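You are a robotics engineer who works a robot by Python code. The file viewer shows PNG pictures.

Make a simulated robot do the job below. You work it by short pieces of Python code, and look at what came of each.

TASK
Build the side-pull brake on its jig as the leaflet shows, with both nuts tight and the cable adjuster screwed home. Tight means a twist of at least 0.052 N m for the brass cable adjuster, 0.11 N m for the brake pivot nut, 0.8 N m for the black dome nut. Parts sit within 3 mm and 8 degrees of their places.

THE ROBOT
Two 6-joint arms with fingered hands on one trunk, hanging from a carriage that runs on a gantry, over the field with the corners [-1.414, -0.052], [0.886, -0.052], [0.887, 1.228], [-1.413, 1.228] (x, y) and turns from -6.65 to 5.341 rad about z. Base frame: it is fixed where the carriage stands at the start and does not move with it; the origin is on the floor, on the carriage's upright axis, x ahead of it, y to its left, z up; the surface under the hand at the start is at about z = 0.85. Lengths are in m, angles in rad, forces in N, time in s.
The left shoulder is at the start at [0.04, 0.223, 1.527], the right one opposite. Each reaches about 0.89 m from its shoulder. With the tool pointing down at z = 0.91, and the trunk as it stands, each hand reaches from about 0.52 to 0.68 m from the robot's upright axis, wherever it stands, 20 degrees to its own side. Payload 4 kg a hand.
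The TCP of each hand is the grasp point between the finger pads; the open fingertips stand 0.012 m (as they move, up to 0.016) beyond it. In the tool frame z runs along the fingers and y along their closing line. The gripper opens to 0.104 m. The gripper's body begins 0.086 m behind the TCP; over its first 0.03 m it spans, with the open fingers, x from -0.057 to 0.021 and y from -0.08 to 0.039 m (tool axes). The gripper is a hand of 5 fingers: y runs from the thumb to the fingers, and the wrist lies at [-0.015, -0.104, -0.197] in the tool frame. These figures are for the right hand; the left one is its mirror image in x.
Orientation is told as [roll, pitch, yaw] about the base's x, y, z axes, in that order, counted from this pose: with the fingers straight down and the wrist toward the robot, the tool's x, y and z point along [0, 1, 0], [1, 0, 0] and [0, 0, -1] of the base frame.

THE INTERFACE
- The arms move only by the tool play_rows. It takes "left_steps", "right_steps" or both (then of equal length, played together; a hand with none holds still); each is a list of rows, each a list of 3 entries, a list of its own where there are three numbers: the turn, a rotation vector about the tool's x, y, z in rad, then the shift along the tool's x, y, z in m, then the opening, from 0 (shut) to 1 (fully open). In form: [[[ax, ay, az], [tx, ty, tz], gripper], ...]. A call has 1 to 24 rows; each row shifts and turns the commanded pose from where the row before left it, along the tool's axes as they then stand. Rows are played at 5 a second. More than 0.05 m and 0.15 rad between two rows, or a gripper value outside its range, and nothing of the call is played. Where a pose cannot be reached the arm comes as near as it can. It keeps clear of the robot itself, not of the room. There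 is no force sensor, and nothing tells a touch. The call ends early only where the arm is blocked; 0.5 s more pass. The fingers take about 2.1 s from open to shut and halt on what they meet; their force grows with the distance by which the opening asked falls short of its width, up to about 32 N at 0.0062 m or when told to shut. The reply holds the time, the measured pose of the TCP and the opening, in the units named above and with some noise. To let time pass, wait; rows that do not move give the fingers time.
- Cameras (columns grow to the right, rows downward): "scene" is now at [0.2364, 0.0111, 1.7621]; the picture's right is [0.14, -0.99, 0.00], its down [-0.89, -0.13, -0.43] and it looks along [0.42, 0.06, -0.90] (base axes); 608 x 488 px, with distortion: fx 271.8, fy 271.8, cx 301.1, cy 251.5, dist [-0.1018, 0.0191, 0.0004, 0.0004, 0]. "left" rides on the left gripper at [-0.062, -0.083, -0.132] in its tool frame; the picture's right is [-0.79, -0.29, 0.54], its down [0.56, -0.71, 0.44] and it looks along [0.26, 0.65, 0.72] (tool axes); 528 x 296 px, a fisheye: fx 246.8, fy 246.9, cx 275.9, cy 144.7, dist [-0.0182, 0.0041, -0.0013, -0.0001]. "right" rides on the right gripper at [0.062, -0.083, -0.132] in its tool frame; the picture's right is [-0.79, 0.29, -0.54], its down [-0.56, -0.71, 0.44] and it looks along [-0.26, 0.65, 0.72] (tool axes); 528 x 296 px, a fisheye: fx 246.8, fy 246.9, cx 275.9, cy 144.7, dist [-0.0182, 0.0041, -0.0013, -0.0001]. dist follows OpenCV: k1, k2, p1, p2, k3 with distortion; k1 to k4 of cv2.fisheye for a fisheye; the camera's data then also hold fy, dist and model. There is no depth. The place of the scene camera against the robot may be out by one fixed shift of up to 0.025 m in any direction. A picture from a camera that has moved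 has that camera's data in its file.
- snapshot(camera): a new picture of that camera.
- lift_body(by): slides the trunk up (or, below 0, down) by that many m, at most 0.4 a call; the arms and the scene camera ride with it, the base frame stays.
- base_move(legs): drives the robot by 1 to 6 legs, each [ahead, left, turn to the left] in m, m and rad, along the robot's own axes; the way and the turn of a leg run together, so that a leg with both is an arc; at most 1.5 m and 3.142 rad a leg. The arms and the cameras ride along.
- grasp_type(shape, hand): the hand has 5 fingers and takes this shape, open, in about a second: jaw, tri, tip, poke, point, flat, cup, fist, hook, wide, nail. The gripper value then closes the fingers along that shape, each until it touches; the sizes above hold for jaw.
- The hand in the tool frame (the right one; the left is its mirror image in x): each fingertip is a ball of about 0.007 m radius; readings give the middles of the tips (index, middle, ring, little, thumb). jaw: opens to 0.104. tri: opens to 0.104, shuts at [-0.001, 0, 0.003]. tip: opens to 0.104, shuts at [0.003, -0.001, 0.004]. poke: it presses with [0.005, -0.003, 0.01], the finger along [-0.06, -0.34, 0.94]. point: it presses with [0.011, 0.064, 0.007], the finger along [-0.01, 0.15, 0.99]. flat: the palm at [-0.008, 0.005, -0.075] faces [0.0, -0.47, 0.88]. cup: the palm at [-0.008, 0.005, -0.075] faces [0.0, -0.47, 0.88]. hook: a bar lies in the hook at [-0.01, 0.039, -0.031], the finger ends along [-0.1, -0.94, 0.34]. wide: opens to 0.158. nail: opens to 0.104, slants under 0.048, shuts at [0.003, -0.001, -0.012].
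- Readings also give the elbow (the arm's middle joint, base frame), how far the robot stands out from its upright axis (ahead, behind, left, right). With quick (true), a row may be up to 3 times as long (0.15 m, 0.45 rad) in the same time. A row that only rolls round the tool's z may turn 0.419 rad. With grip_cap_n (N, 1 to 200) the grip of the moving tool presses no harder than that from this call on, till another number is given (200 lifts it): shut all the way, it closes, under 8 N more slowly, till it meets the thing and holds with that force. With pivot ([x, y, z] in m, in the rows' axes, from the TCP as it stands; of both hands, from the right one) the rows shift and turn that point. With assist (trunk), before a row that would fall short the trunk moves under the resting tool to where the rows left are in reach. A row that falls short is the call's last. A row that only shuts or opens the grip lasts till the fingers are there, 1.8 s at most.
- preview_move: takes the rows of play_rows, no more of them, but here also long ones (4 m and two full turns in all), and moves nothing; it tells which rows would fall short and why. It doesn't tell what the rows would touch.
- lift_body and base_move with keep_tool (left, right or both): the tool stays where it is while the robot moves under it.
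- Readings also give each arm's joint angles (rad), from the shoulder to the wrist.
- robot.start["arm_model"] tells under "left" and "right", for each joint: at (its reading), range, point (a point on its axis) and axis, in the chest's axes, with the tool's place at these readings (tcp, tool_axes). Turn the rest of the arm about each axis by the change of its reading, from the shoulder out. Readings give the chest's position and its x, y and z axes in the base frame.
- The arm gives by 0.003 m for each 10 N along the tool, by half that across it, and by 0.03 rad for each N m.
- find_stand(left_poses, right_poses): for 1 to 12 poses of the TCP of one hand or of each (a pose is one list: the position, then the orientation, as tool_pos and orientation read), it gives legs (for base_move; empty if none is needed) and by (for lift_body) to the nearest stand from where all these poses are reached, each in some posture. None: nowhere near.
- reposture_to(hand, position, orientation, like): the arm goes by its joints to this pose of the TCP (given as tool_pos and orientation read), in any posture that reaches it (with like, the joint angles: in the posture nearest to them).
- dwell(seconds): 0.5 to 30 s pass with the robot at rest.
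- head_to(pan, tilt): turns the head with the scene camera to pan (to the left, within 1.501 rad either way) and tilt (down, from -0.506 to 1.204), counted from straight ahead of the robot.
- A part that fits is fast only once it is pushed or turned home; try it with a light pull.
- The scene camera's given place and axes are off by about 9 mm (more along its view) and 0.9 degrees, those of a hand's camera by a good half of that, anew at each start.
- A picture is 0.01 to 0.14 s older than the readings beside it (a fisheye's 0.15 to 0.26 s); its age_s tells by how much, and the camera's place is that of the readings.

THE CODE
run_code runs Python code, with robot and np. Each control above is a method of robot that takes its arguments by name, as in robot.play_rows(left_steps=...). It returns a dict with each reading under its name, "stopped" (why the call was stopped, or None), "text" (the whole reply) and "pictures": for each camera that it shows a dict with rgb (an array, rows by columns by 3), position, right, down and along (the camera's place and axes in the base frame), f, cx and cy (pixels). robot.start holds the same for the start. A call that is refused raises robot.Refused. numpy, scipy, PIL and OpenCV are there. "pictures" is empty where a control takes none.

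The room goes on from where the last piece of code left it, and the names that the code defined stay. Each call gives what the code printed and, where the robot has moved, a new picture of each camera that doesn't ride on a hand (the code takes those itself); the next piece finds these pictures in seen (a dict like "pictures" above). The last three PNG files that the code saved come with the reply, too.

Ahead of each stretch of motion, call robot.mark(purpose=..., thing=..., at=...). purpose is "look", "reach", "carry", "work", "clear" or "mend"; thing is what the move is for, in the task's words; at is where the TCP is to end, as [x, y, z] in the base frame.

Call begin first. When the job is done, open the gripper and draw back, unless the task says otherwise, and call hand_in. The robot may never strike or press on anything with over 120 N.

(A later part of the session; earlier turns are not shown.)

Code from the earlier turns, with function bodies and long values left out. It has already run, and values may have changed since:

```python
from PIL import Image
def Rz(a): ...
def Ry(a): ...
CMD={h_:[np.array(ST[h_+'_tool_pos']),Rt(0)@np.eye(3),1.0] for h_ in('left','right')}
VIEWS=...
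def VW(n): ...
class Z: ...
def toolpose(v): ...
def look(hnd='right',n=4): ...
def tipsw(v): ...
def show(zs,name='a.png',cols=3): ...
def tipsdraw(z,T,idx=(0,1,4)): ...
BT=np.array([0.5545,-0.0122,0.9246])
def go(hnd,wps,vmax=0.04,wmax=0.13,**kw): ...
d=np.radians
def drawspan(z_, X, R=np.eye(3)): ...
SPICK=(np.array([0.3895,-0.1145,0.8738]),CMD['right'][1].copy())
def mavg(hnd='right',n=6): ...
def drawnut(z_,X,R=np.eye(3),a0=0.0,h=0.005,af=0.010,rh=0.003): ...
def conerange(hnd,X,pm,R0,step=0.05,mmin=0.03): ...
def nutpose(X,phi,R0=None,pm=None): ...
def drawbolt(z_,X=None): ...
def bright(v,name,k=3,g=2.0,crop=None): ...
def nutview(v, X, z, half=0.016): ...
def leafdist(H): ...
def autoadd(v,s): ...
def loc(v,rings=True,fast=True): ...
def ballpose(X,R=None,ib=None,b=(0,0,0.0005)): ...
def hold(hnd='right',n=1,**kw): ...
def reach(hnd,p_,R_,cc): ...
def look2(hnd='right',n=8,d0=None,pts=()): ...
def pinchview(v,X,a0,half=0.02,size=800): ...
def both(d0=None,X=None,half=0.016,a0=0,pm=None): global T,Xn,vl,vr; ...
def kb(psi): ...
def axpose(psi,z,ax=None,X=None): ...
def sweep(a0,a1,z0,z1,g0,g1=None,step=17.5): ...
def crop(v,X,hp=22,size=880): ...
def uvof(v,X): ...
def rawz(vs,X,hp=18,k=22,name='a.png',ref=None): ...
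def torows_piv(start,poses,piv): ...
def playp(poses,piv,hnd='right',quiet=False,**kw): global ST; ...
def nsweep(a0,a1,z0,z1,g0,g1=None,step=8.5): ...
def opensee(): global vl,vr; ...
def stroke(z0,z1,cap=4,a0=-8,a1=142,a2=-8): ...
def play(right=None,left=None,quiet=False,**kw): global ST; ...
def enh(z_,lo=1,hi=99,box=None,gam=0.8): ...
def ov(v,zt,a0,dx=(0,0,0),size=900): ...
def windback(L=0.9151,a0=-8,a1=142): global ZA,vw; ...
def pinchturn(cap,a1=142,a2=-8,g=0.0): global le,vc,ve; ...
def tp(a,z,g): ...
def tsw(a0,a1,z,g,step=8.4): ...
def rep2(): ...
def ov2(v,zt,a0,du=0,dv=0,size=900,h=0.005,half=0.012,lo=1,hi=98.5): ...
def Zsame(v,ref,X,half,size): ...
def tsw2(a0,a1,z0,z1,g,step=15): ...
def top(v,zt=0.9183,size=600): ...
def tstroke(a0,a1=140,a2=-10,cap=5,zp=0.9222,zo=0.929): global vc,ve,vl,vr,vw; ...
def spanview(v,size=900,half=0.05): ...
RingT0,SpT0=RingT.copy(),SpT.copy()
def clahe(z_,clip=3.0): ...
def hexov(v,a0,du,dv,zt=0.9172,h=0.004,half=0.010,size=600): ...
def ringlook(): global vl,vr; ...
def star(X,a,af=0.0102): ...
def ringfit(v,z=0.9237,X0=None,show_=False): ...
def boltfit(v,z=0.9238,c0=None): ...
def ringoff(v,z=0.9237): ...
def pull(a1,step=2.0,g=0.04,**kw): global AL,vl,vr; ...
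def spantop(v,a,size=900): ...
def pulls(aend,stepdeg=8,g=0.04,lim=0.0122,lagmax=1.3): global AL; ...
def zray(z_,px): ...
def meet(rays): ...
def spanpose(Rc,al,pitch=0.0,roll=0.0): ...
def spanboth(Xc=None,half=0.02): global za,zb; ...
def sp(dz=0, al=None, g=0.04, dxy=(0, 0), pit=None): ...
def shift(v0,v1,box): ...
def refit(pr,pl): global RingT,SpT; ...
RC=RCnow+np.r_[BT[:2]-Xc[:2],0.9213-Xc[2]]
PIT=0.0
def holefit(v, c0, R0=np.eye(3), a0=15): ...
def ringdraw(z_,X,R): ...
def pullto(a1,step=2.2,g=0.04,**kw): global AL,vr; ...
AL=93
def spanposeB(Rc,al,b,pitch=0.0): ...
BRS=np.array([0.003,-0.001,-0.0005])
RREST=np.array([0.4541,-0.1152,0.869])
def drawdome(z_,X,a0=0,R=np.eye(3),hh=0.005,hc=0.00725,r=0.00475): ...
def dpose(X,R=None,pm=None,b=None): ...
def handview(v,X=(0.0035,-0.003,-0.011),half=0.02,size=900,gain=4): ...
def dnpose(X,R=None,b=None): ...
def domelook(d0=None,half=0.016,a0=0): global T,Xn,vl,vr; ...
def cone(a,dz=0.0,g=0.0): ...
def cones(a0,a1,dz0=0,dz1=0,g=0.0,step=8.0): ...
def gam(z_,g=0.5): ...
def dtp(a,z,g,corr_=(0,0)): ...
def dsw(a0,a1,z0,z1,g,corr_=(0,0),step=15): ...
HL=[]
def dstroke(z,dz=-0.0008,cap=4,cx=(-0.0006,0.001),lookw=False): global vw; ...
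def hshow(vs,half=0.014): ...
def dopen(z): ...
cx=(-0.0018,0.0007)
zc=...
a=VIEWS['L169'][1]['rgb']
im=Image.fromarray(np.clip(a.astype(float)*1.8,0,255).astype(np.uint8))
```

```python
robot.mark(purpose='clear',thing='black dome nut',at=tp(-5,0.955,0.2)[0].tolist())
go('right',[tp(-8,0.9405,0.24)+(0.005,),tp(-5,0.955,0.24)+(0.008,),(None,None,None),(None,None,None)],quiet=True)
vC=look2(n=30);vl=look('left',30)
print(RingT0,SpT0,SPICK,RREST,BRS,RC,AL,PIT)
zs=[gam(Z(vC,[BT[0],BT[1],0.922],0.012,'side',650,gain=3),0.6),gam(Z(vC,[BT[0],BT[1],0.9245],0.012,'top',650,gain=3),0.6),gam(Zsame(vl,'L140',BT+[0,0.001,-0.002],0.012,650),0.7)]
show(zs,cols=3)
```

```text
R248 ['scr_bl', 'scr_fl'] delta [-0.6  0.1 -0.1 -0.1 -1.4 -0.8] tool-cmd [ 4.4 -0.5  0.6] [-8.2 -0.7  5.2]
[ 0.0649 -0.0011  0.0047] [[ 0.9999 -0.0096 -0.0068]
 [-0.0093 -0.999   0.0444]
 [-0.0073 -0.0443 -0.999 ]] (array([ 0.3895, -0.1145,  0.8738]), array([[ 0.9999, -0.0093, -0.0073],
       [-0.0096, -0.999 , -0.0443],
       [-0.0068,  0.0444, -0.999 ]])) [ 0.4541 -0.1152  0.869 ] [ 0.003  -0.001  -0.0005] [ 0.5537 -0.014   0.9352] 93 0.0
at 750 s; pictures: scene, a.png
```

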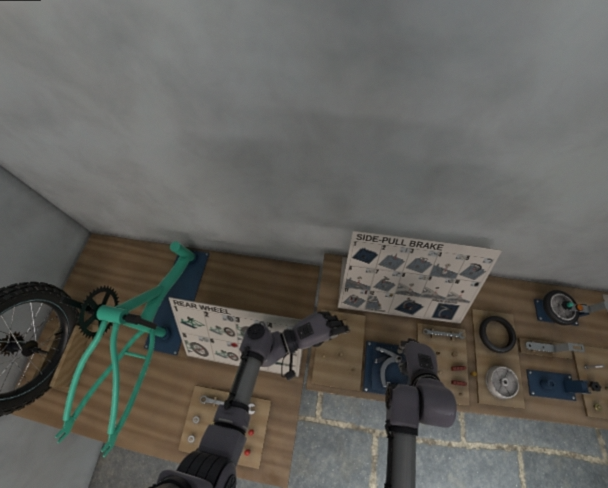

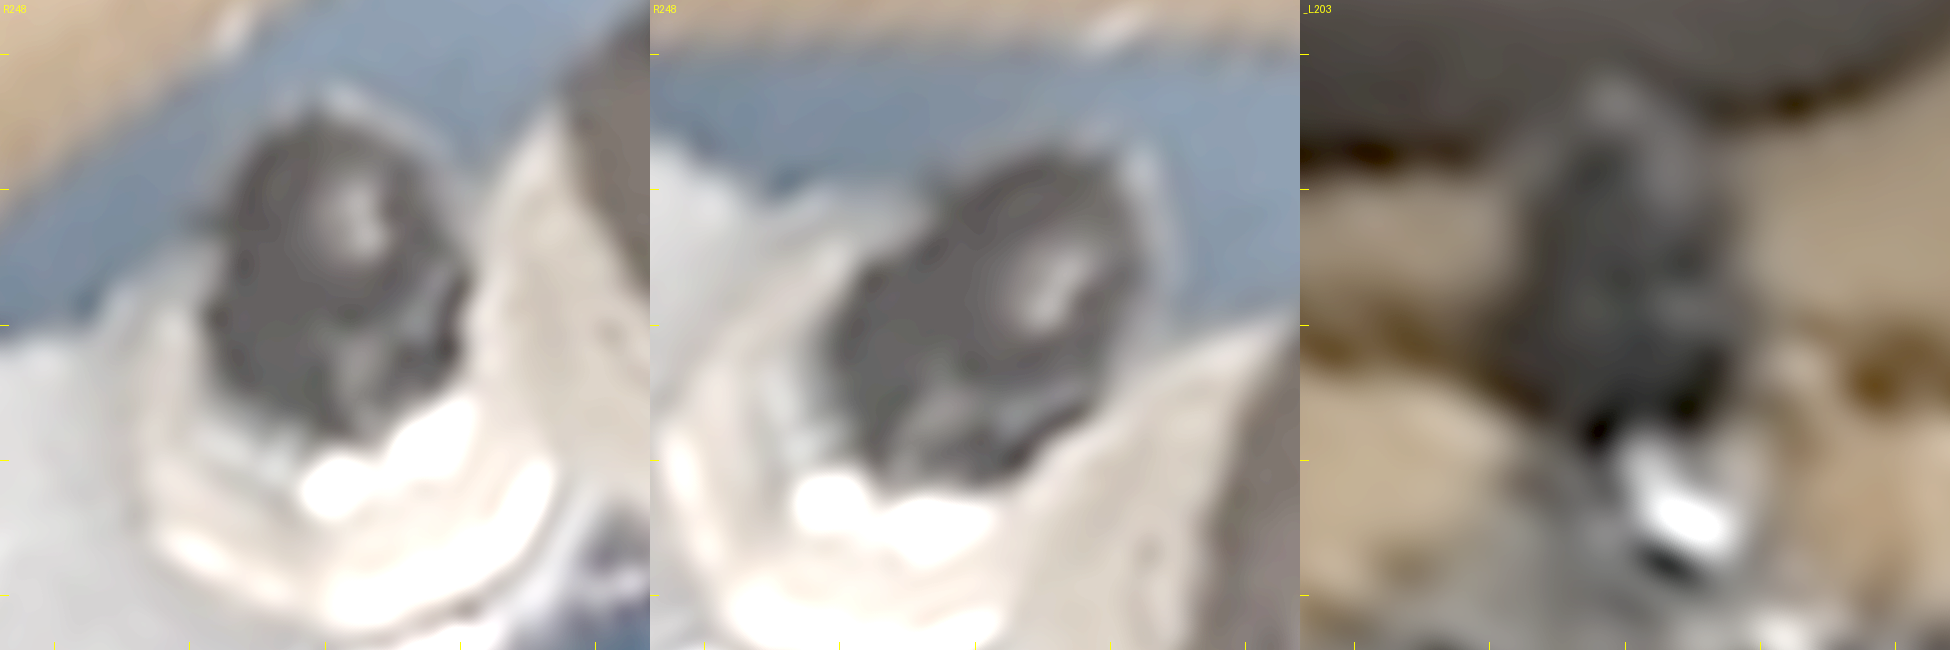

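```python
dd=VW(vC)['position']-BT;print(np.degrees(np.arctan2(dd[1],dd[0])),np.degrees(np.arcsin(dd[2]/np.linalg.norm(dd))))
zs=[]
Xd=np.array([BT[0]-0.0003,BT[1]+0.0002,0.9202])
for ca in (None,42,52,62):
    z_=Z(vC,[BT[0],BT[1],0.923],0.009,'side',490,gain=2.2)
    if ca:drawdome(z_,Xd,d(ca-30),hh=0.0045,hc=0.0068,r=0.0045)
    zs.append(z_)
for v in ['R247','R237','R236','R238']:
    zs.append(Z(v,[BT[0],BT[1],0.925],0.009,'side',490,gain=2.2))
show(zs,cols=4)
```

```text
48.11444857368179 56.87904016312976
at 750 s; pictures: a.png
```

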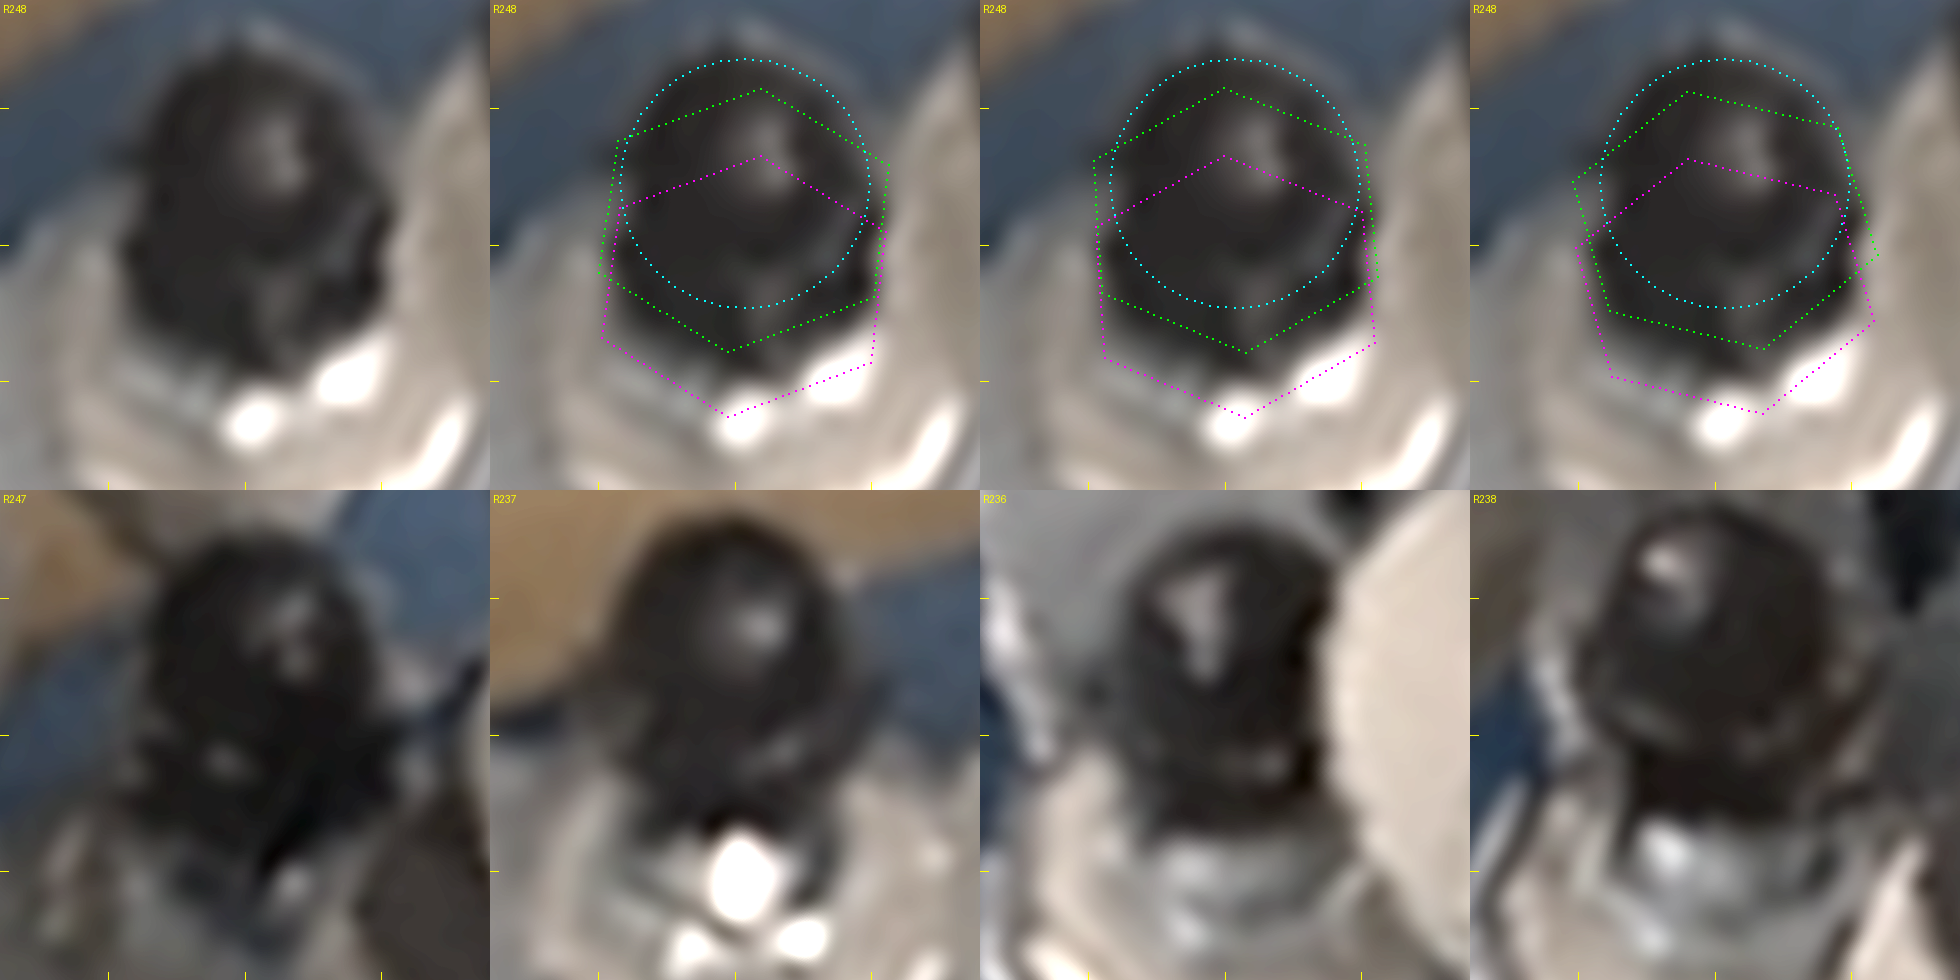

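```python
RingT=RingT0.copy();SpT=SpT0.copy()
PS=np.array([0.3865,-0.1137,0.8743]);RS=SPICK[1]
robot.mark(purpose='reach',thing='spanner',at=PS.tolist())
go('right',[([0.47,-0.06,0.945],RS,0.2),([0.40,-0.107,0.912],RS,0.2,0.03),(PS+[0,0.0005,0.014],RS,0.2,0.012),(None,None,None),(None,None,None)])
vr=look2(n=12);pp,RR=toolpose(vr);print('tcp',pp,'ring by nominal grip',pp+RR@RingT)
z_=Z(vr,[0.425,-0.115,0.870],0.045,'top',950);drawspan(z_,np.array([0.4538,-0.1153,0.869]),Rz(d(0.7)));tipsdraw(z_,tipsw(vr))
z2=Z('R181',[0.425,-0.115,0.870],0.045,'top',950);drawspan(z2,np.array([0.4538,-0.1153,0.869]),Rz(d(0.7)));tipsdraw(z2,tipsw('R181'));print(toolpose('R181')[0],toolpose('R182')[0])
show([z_,z2],cols=2)
```

```text
right t 752.6 cmd [ 0.3865 -0.1132  0.8883] meas-cmd mm [ 5.4 -2.1  1. ] rot mrad [-5. -1.  2.] w 0.0202 chest z 1.5494 stopped None
R249 ['scr_br'] delta [-0.3  0.  -0.1 -0.1 -0.7  0.1] tool-cmd [ 5.2 -2.   0.6] [-4.7 -2.3  0.5]
tcp [ 0.3917 -0.1152  0.8889] ring by nominal grip [ 0.4566 -0.1149  0.8838]
[ 0.3898 -0.1156  0.8756] [ 0.3897 -0.1146  0.8744]
at 753 s; pictures: scene, a.png
```

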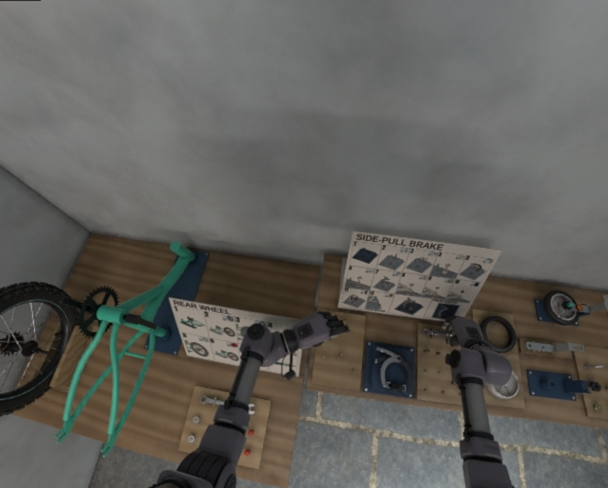

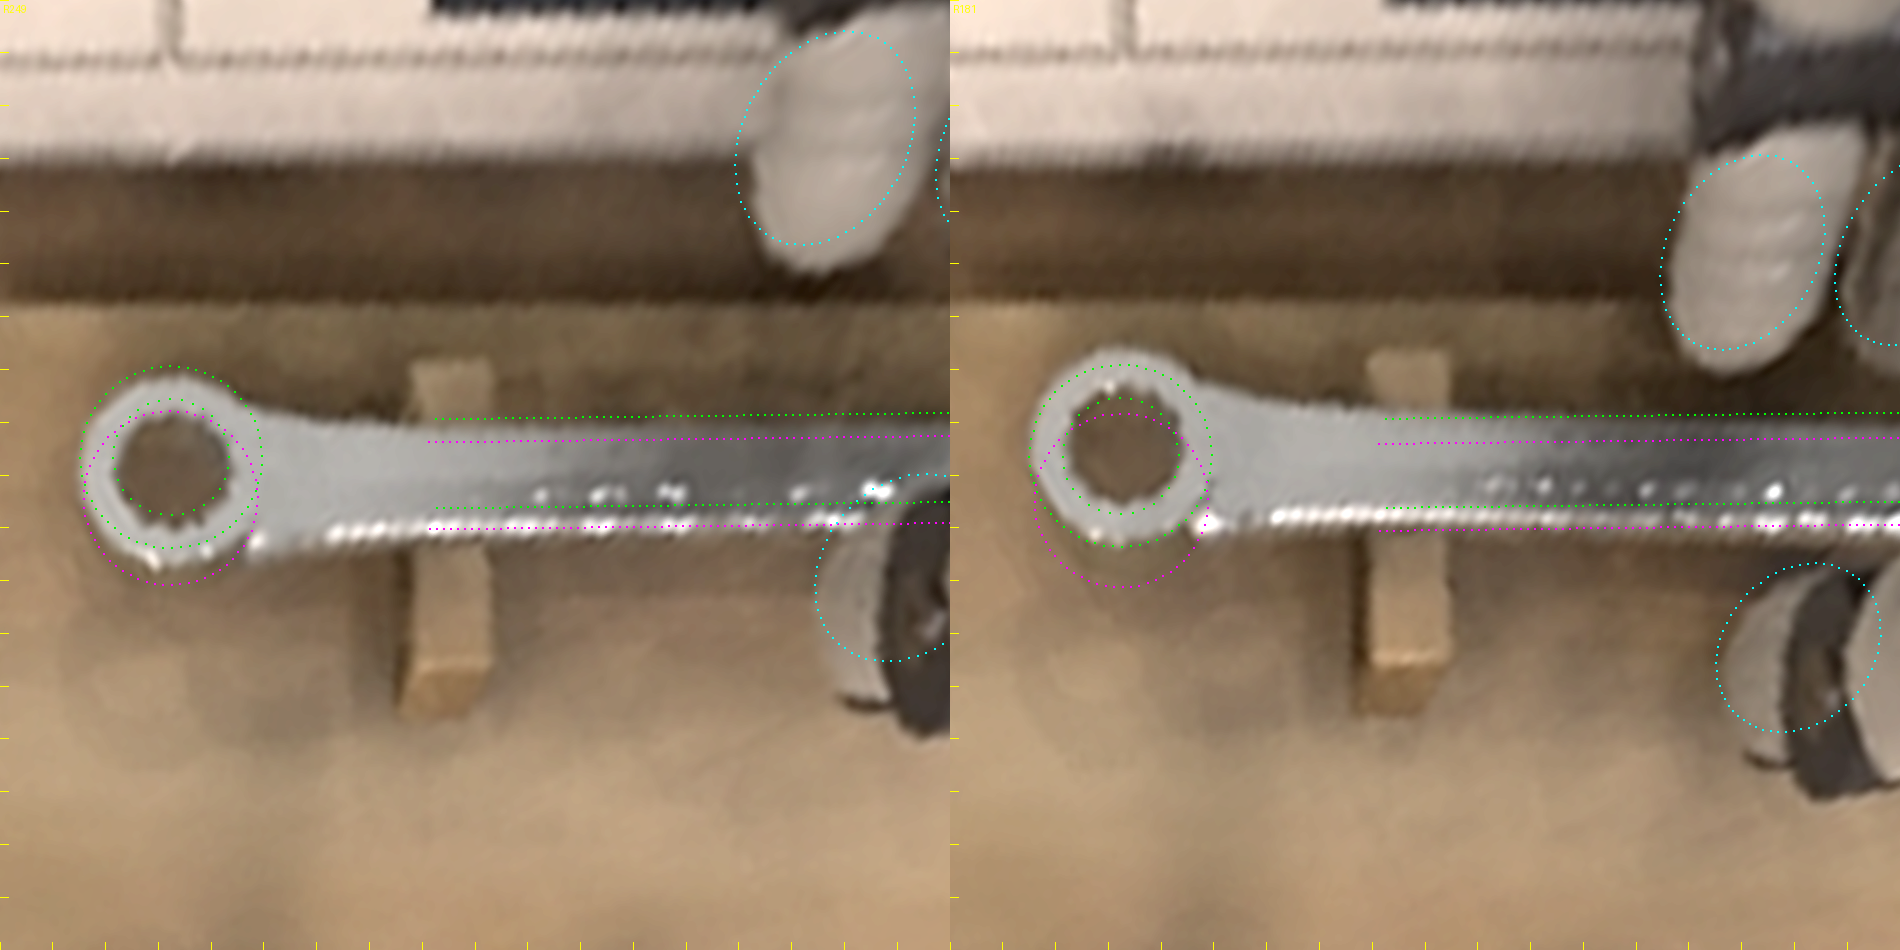

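```python
pg=np.array([0.3848,-0.1130,0.8737])
go('right',[(pg,RS,0.19,0.005),(None,None,None)],quiet=True);rep2()
go('right',[(None,None,0.04)],grip_cap_n=10,quiet=True);rep2()
vg=look2(d0=vr,n=10);pp,RR=toolpose(vg);print(pp)
robot.mark(purpose='carry',thing='spanner',at=spanpose([BT[0],BT[1],0.923],d(53))[0].tolist())
go('right',[(pg+[0,0.002,0.018],RS,0.04,0.006),(None,None,None),(None,None,None)],quiet=True);rep2()
vr=look2(d0=vg,n=16)
show([spanview(vg,950,0.045),spanview(vr,950,0.045)],cols=2)
```

```text
pos [ 5.5 -0.6  2. ] rot [-4.6 -3.7  2. ] [[0.0069, 0.017, 0.0039], [-0.0103, 0.0183, 0.0045], [-0.0002, -0.0176, 0.0028]]
  pos [ 5.7 -0.4  2. ] rot [-4.2 -3.3  2.1] [[0.006, 0.0114, 0.0034], [-0.0101, 0.0096, 0.0038], [-0.0004, -0.0098, 0.0026]]
R250 ['scr_br'] delta [-0.3  0.4 -0.1 -1.  -0.8 -0.1] tool-cmd [ 4.6 -1.2  1.9] [-4.4 -3.   2. ]
[ 0.3894 -0.1142  0.8756]
  pos [ 6.4 -0.6  0.9] rot [-5.1 -2.9  1.5] [[0.006, 0.0114, 0.0034], [-0.0104, 0.0099, 0.0046], [-0.0004, -0.0098, 0.0026]]
R251 ['scr_br'] delta [ 0.1  0.6 -0.1 -1.7  0.1 -0.5] tool-cmd [ 4.6 -0.4  0.4] [-5.  -2.3  1.4]
at 756 s; pictures: scene, a.png
```

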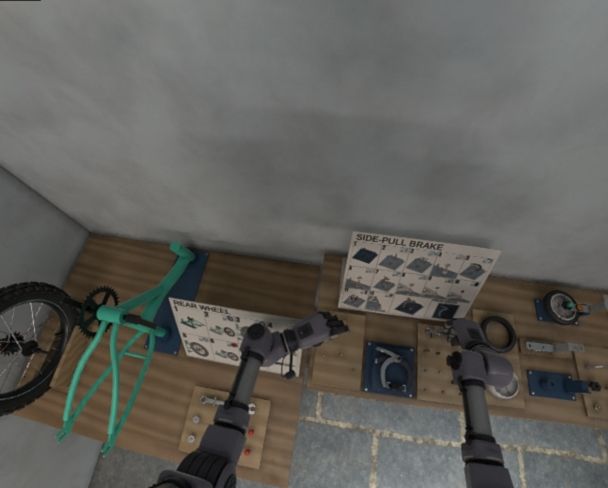

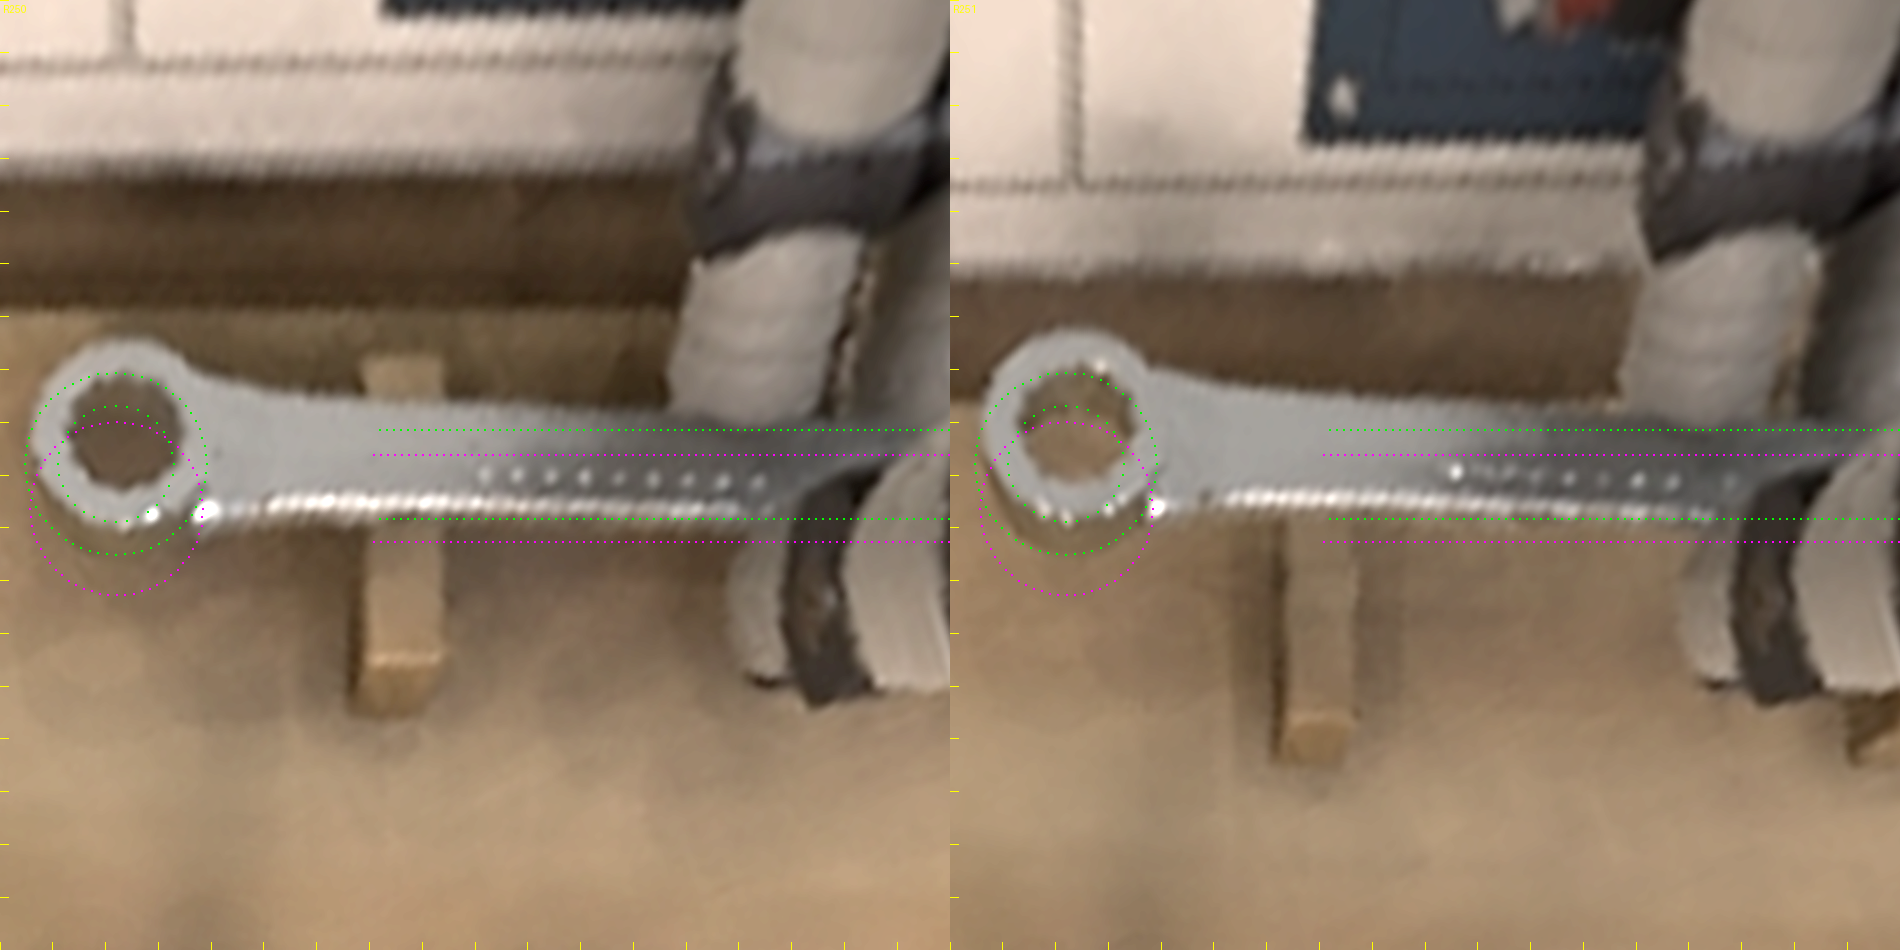

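```python
SpT=SpT0@Rz(d(-3.0));RingT=RingT0+[-0.0007,0.0046,0.0008]
RC=np.array([BT[0],BT[1],0.9228]);AL=54;PIT=0.0
ph,Rh,_=sp(0.018)
go('right',[(CMD['right'][0]+[0.012,0.012,0.03],None,0.04,0.02),([0.45,-0.08,0.958],Rz(d(25))@RS,0.04),(ph+[-0.004,-0.003,0.01],Rh,0.04),(ph,Rh,0.04,0.005),(None,None,None),(None,None,None)])
vr=look2(n=20);vl=look('left',24)
spanboth(BT+[0,0,0.01],0.02)
show([spantop(vr,AL,950),gam(Zsame(vl,'L140',BT+[-0.02,-0.03,0.015],0.05,950),0.8)],'b.png',cols=2)
```

```text
right t 759.5 cmd [ 0.5124 -0.0639  0.9481] meas-cmd mm [5.1 0.4 0.3] rot mrad [-8. -0.  4.] w 0.0079 chest z 1.5494 stopped None
R252 ['scr_br', 'scr_fr'] delta [-0.1 -0.1  0.2  0.2 -0.2 -0.1] tool-cmd [5.2 1.5 0.5] [-5.1 -2.4  2.2]
ring [ 0.556  -0.0109  0.9426] al 54.1 up [0.003 0.001 1.   ]
at 760 s; pictures: scene, a.png, b.png
```

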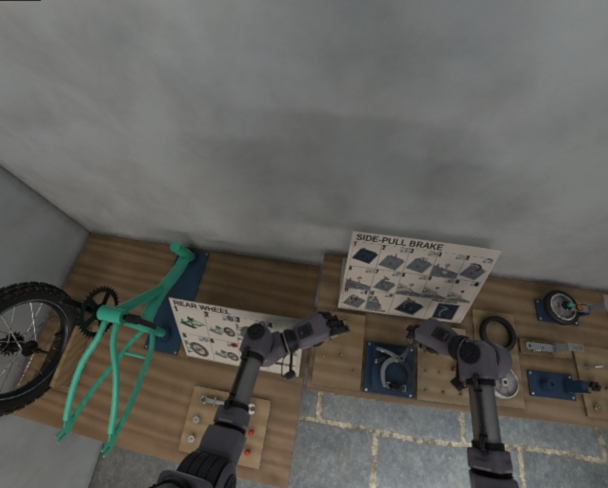

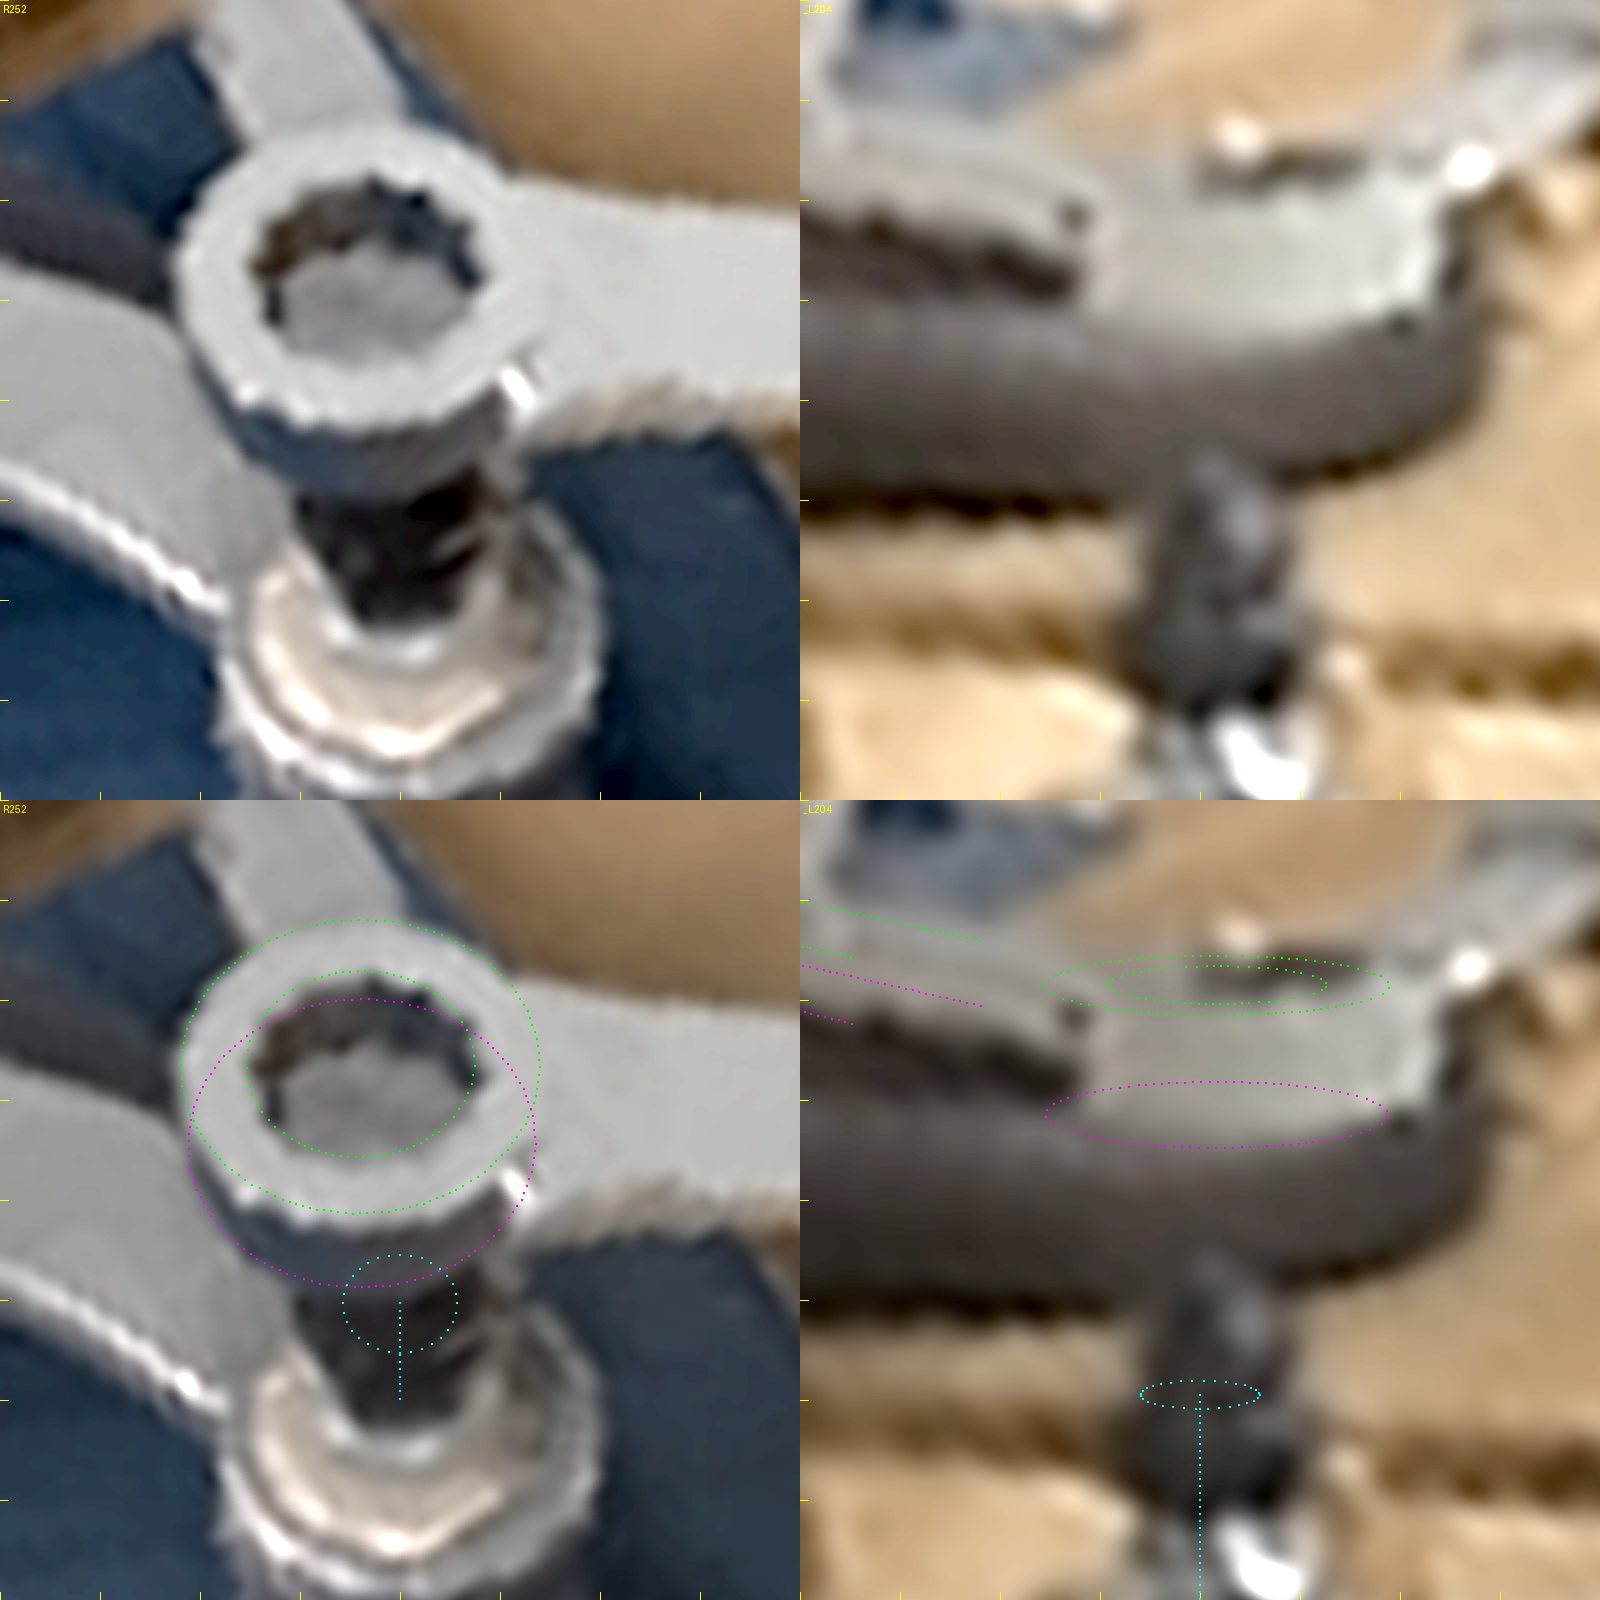

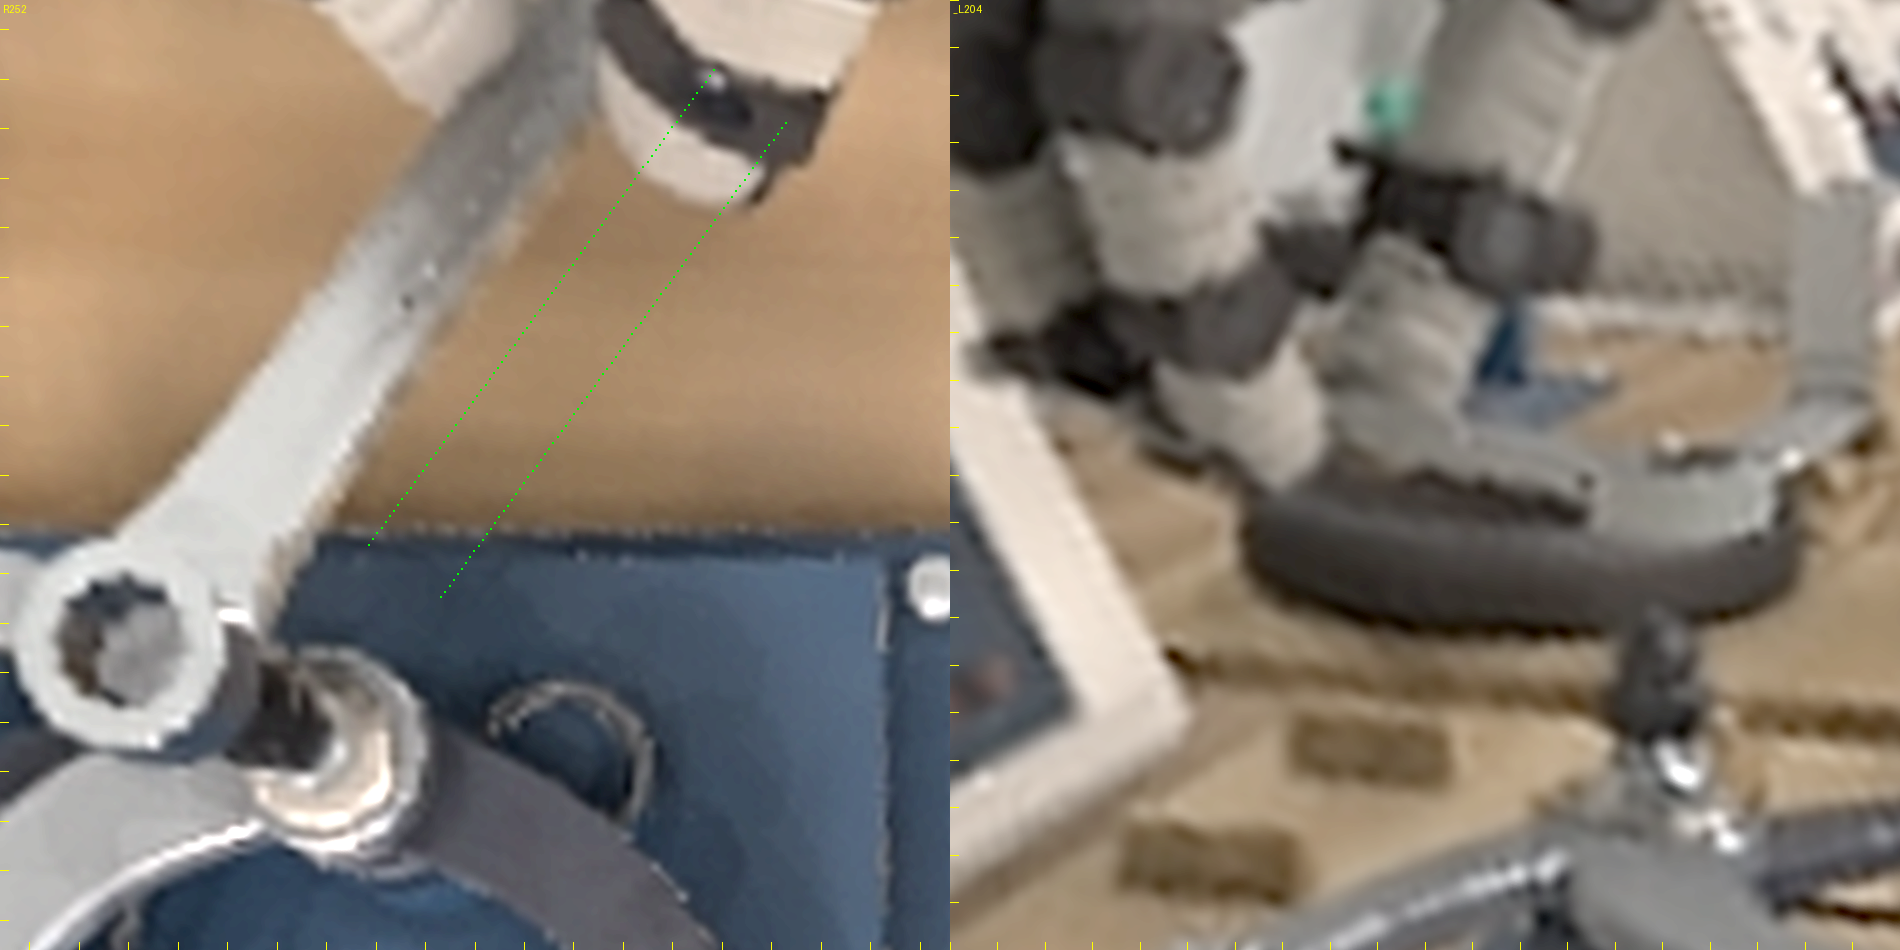

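```python
robot.mark(purpose='work',thing='black dome nut',at=sp(0)[0].tolist())
RC=np.array([BT[0]-0.0004,BT[1]-0.0024,0.9228-0.0018])
go('right',[sp(0.015)+(0.003,),sp(0.0075)+(0.0025,),(None,None,None),(None,None,None)])
vr=look2(d0=vr,n=20);vl=look('left',24)
spanboth(BT+[0,0,0.003],0.016)
```

```text
right t 761.0 cmd [ 0.512  -0.0663  0.9358] meas-cmd mm [ 5.5 -0.4  0.8] rot mrad [-6. -4.  1.] w 0.0079 chest z 1.5494 stopped None
R253 ['scr_br', 'scr_fr'] delta [ 0.7  0.2  0.3 -0.3  1.2 -0.8] tool-cmd [4.9 1.2 0.6] [-3.2 -3.5  1.1]
ring [ 0.5553 -0.0137  0.9306] al 54.1 up [ 0.002 -0.001  1.   ]
at 761 s; pictures: scene, a.png
```

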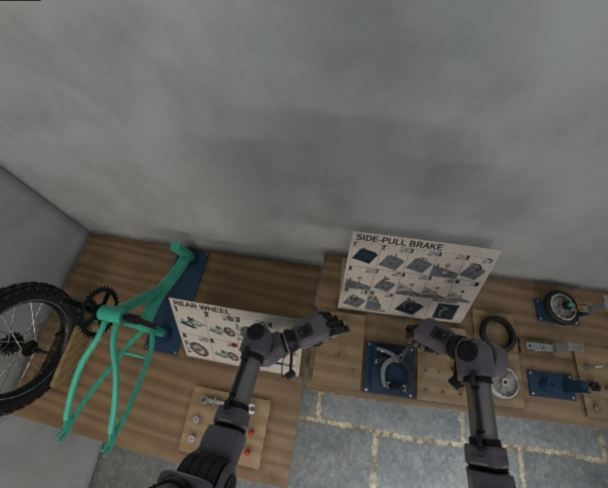

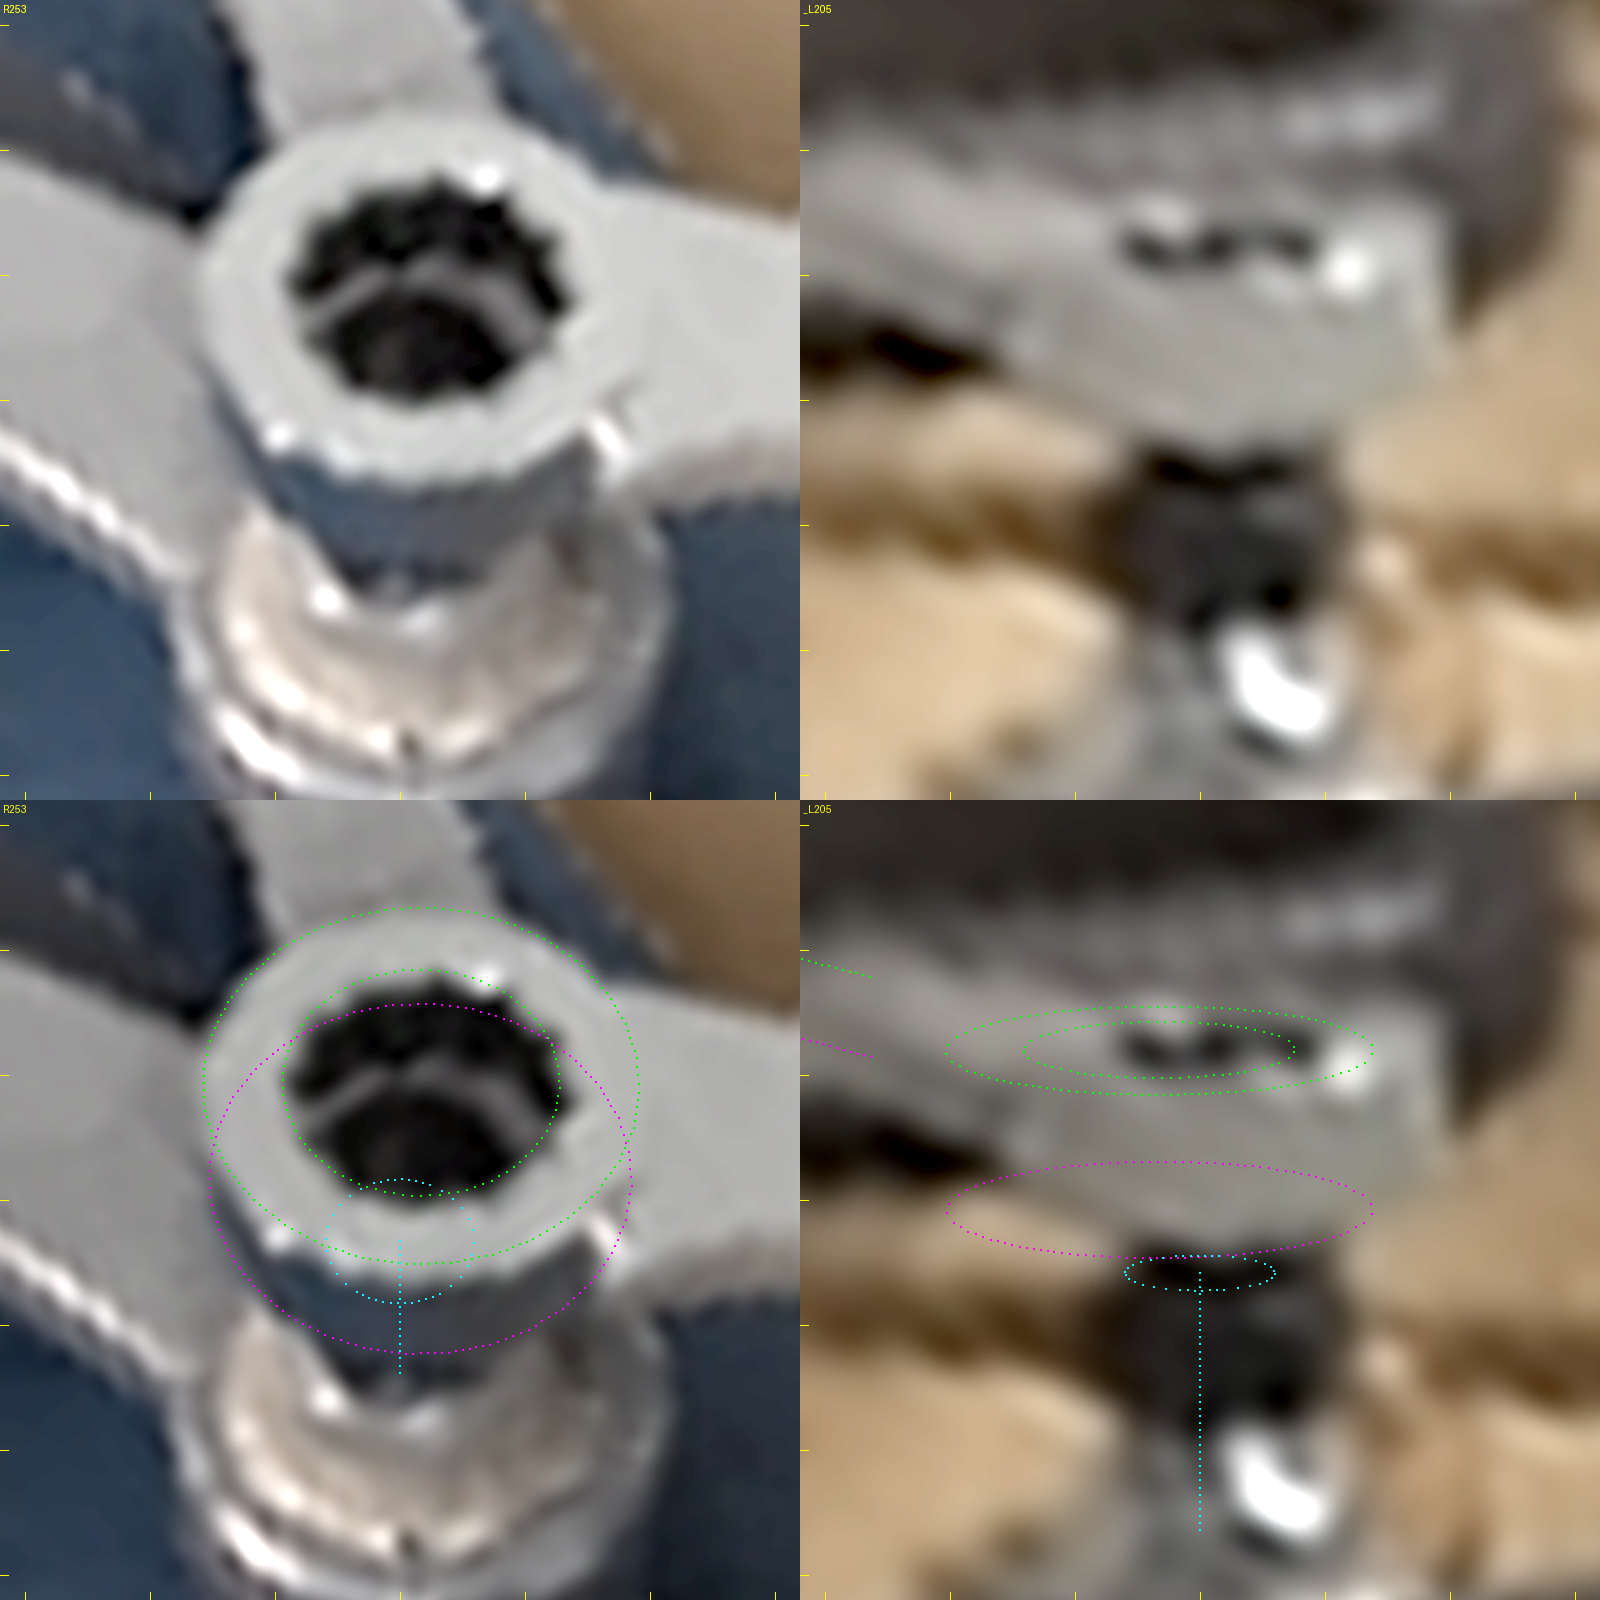

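```python
RC=RC+[0.0005,0.0002,0]
go('right',[sp(0.006)+(0.002,),sp(-0.0005)+(0.0017,),(None,None,None),(None,None,None)])
vr=look2(d0=vr,n=20);vl=look('left',24)
spanboth(BT+[0,0,-0.001],0.016)
```

```text
right t 762.6 cmd [ 0.5125 -0.0661  0.9278] meas-cmd mm [ 5.2 -0.4  1.7] rot mrad [-4. -5.  1.] w 0.0079 chest z 1.5494 stopped None
R254 ['scr_br', 'scr_fr'] delta [ 0.4  0.   0.   0.1  0.5 -1.5] tool-cmd [5.1 1.1 0.4] [-4.8 -2.3  2.2]
ring [ 0.556  -0.0136  0.9223] al 54.1 up [0.003 0.001 1.   ]
at 763 s; pictures: scene, a.png
```

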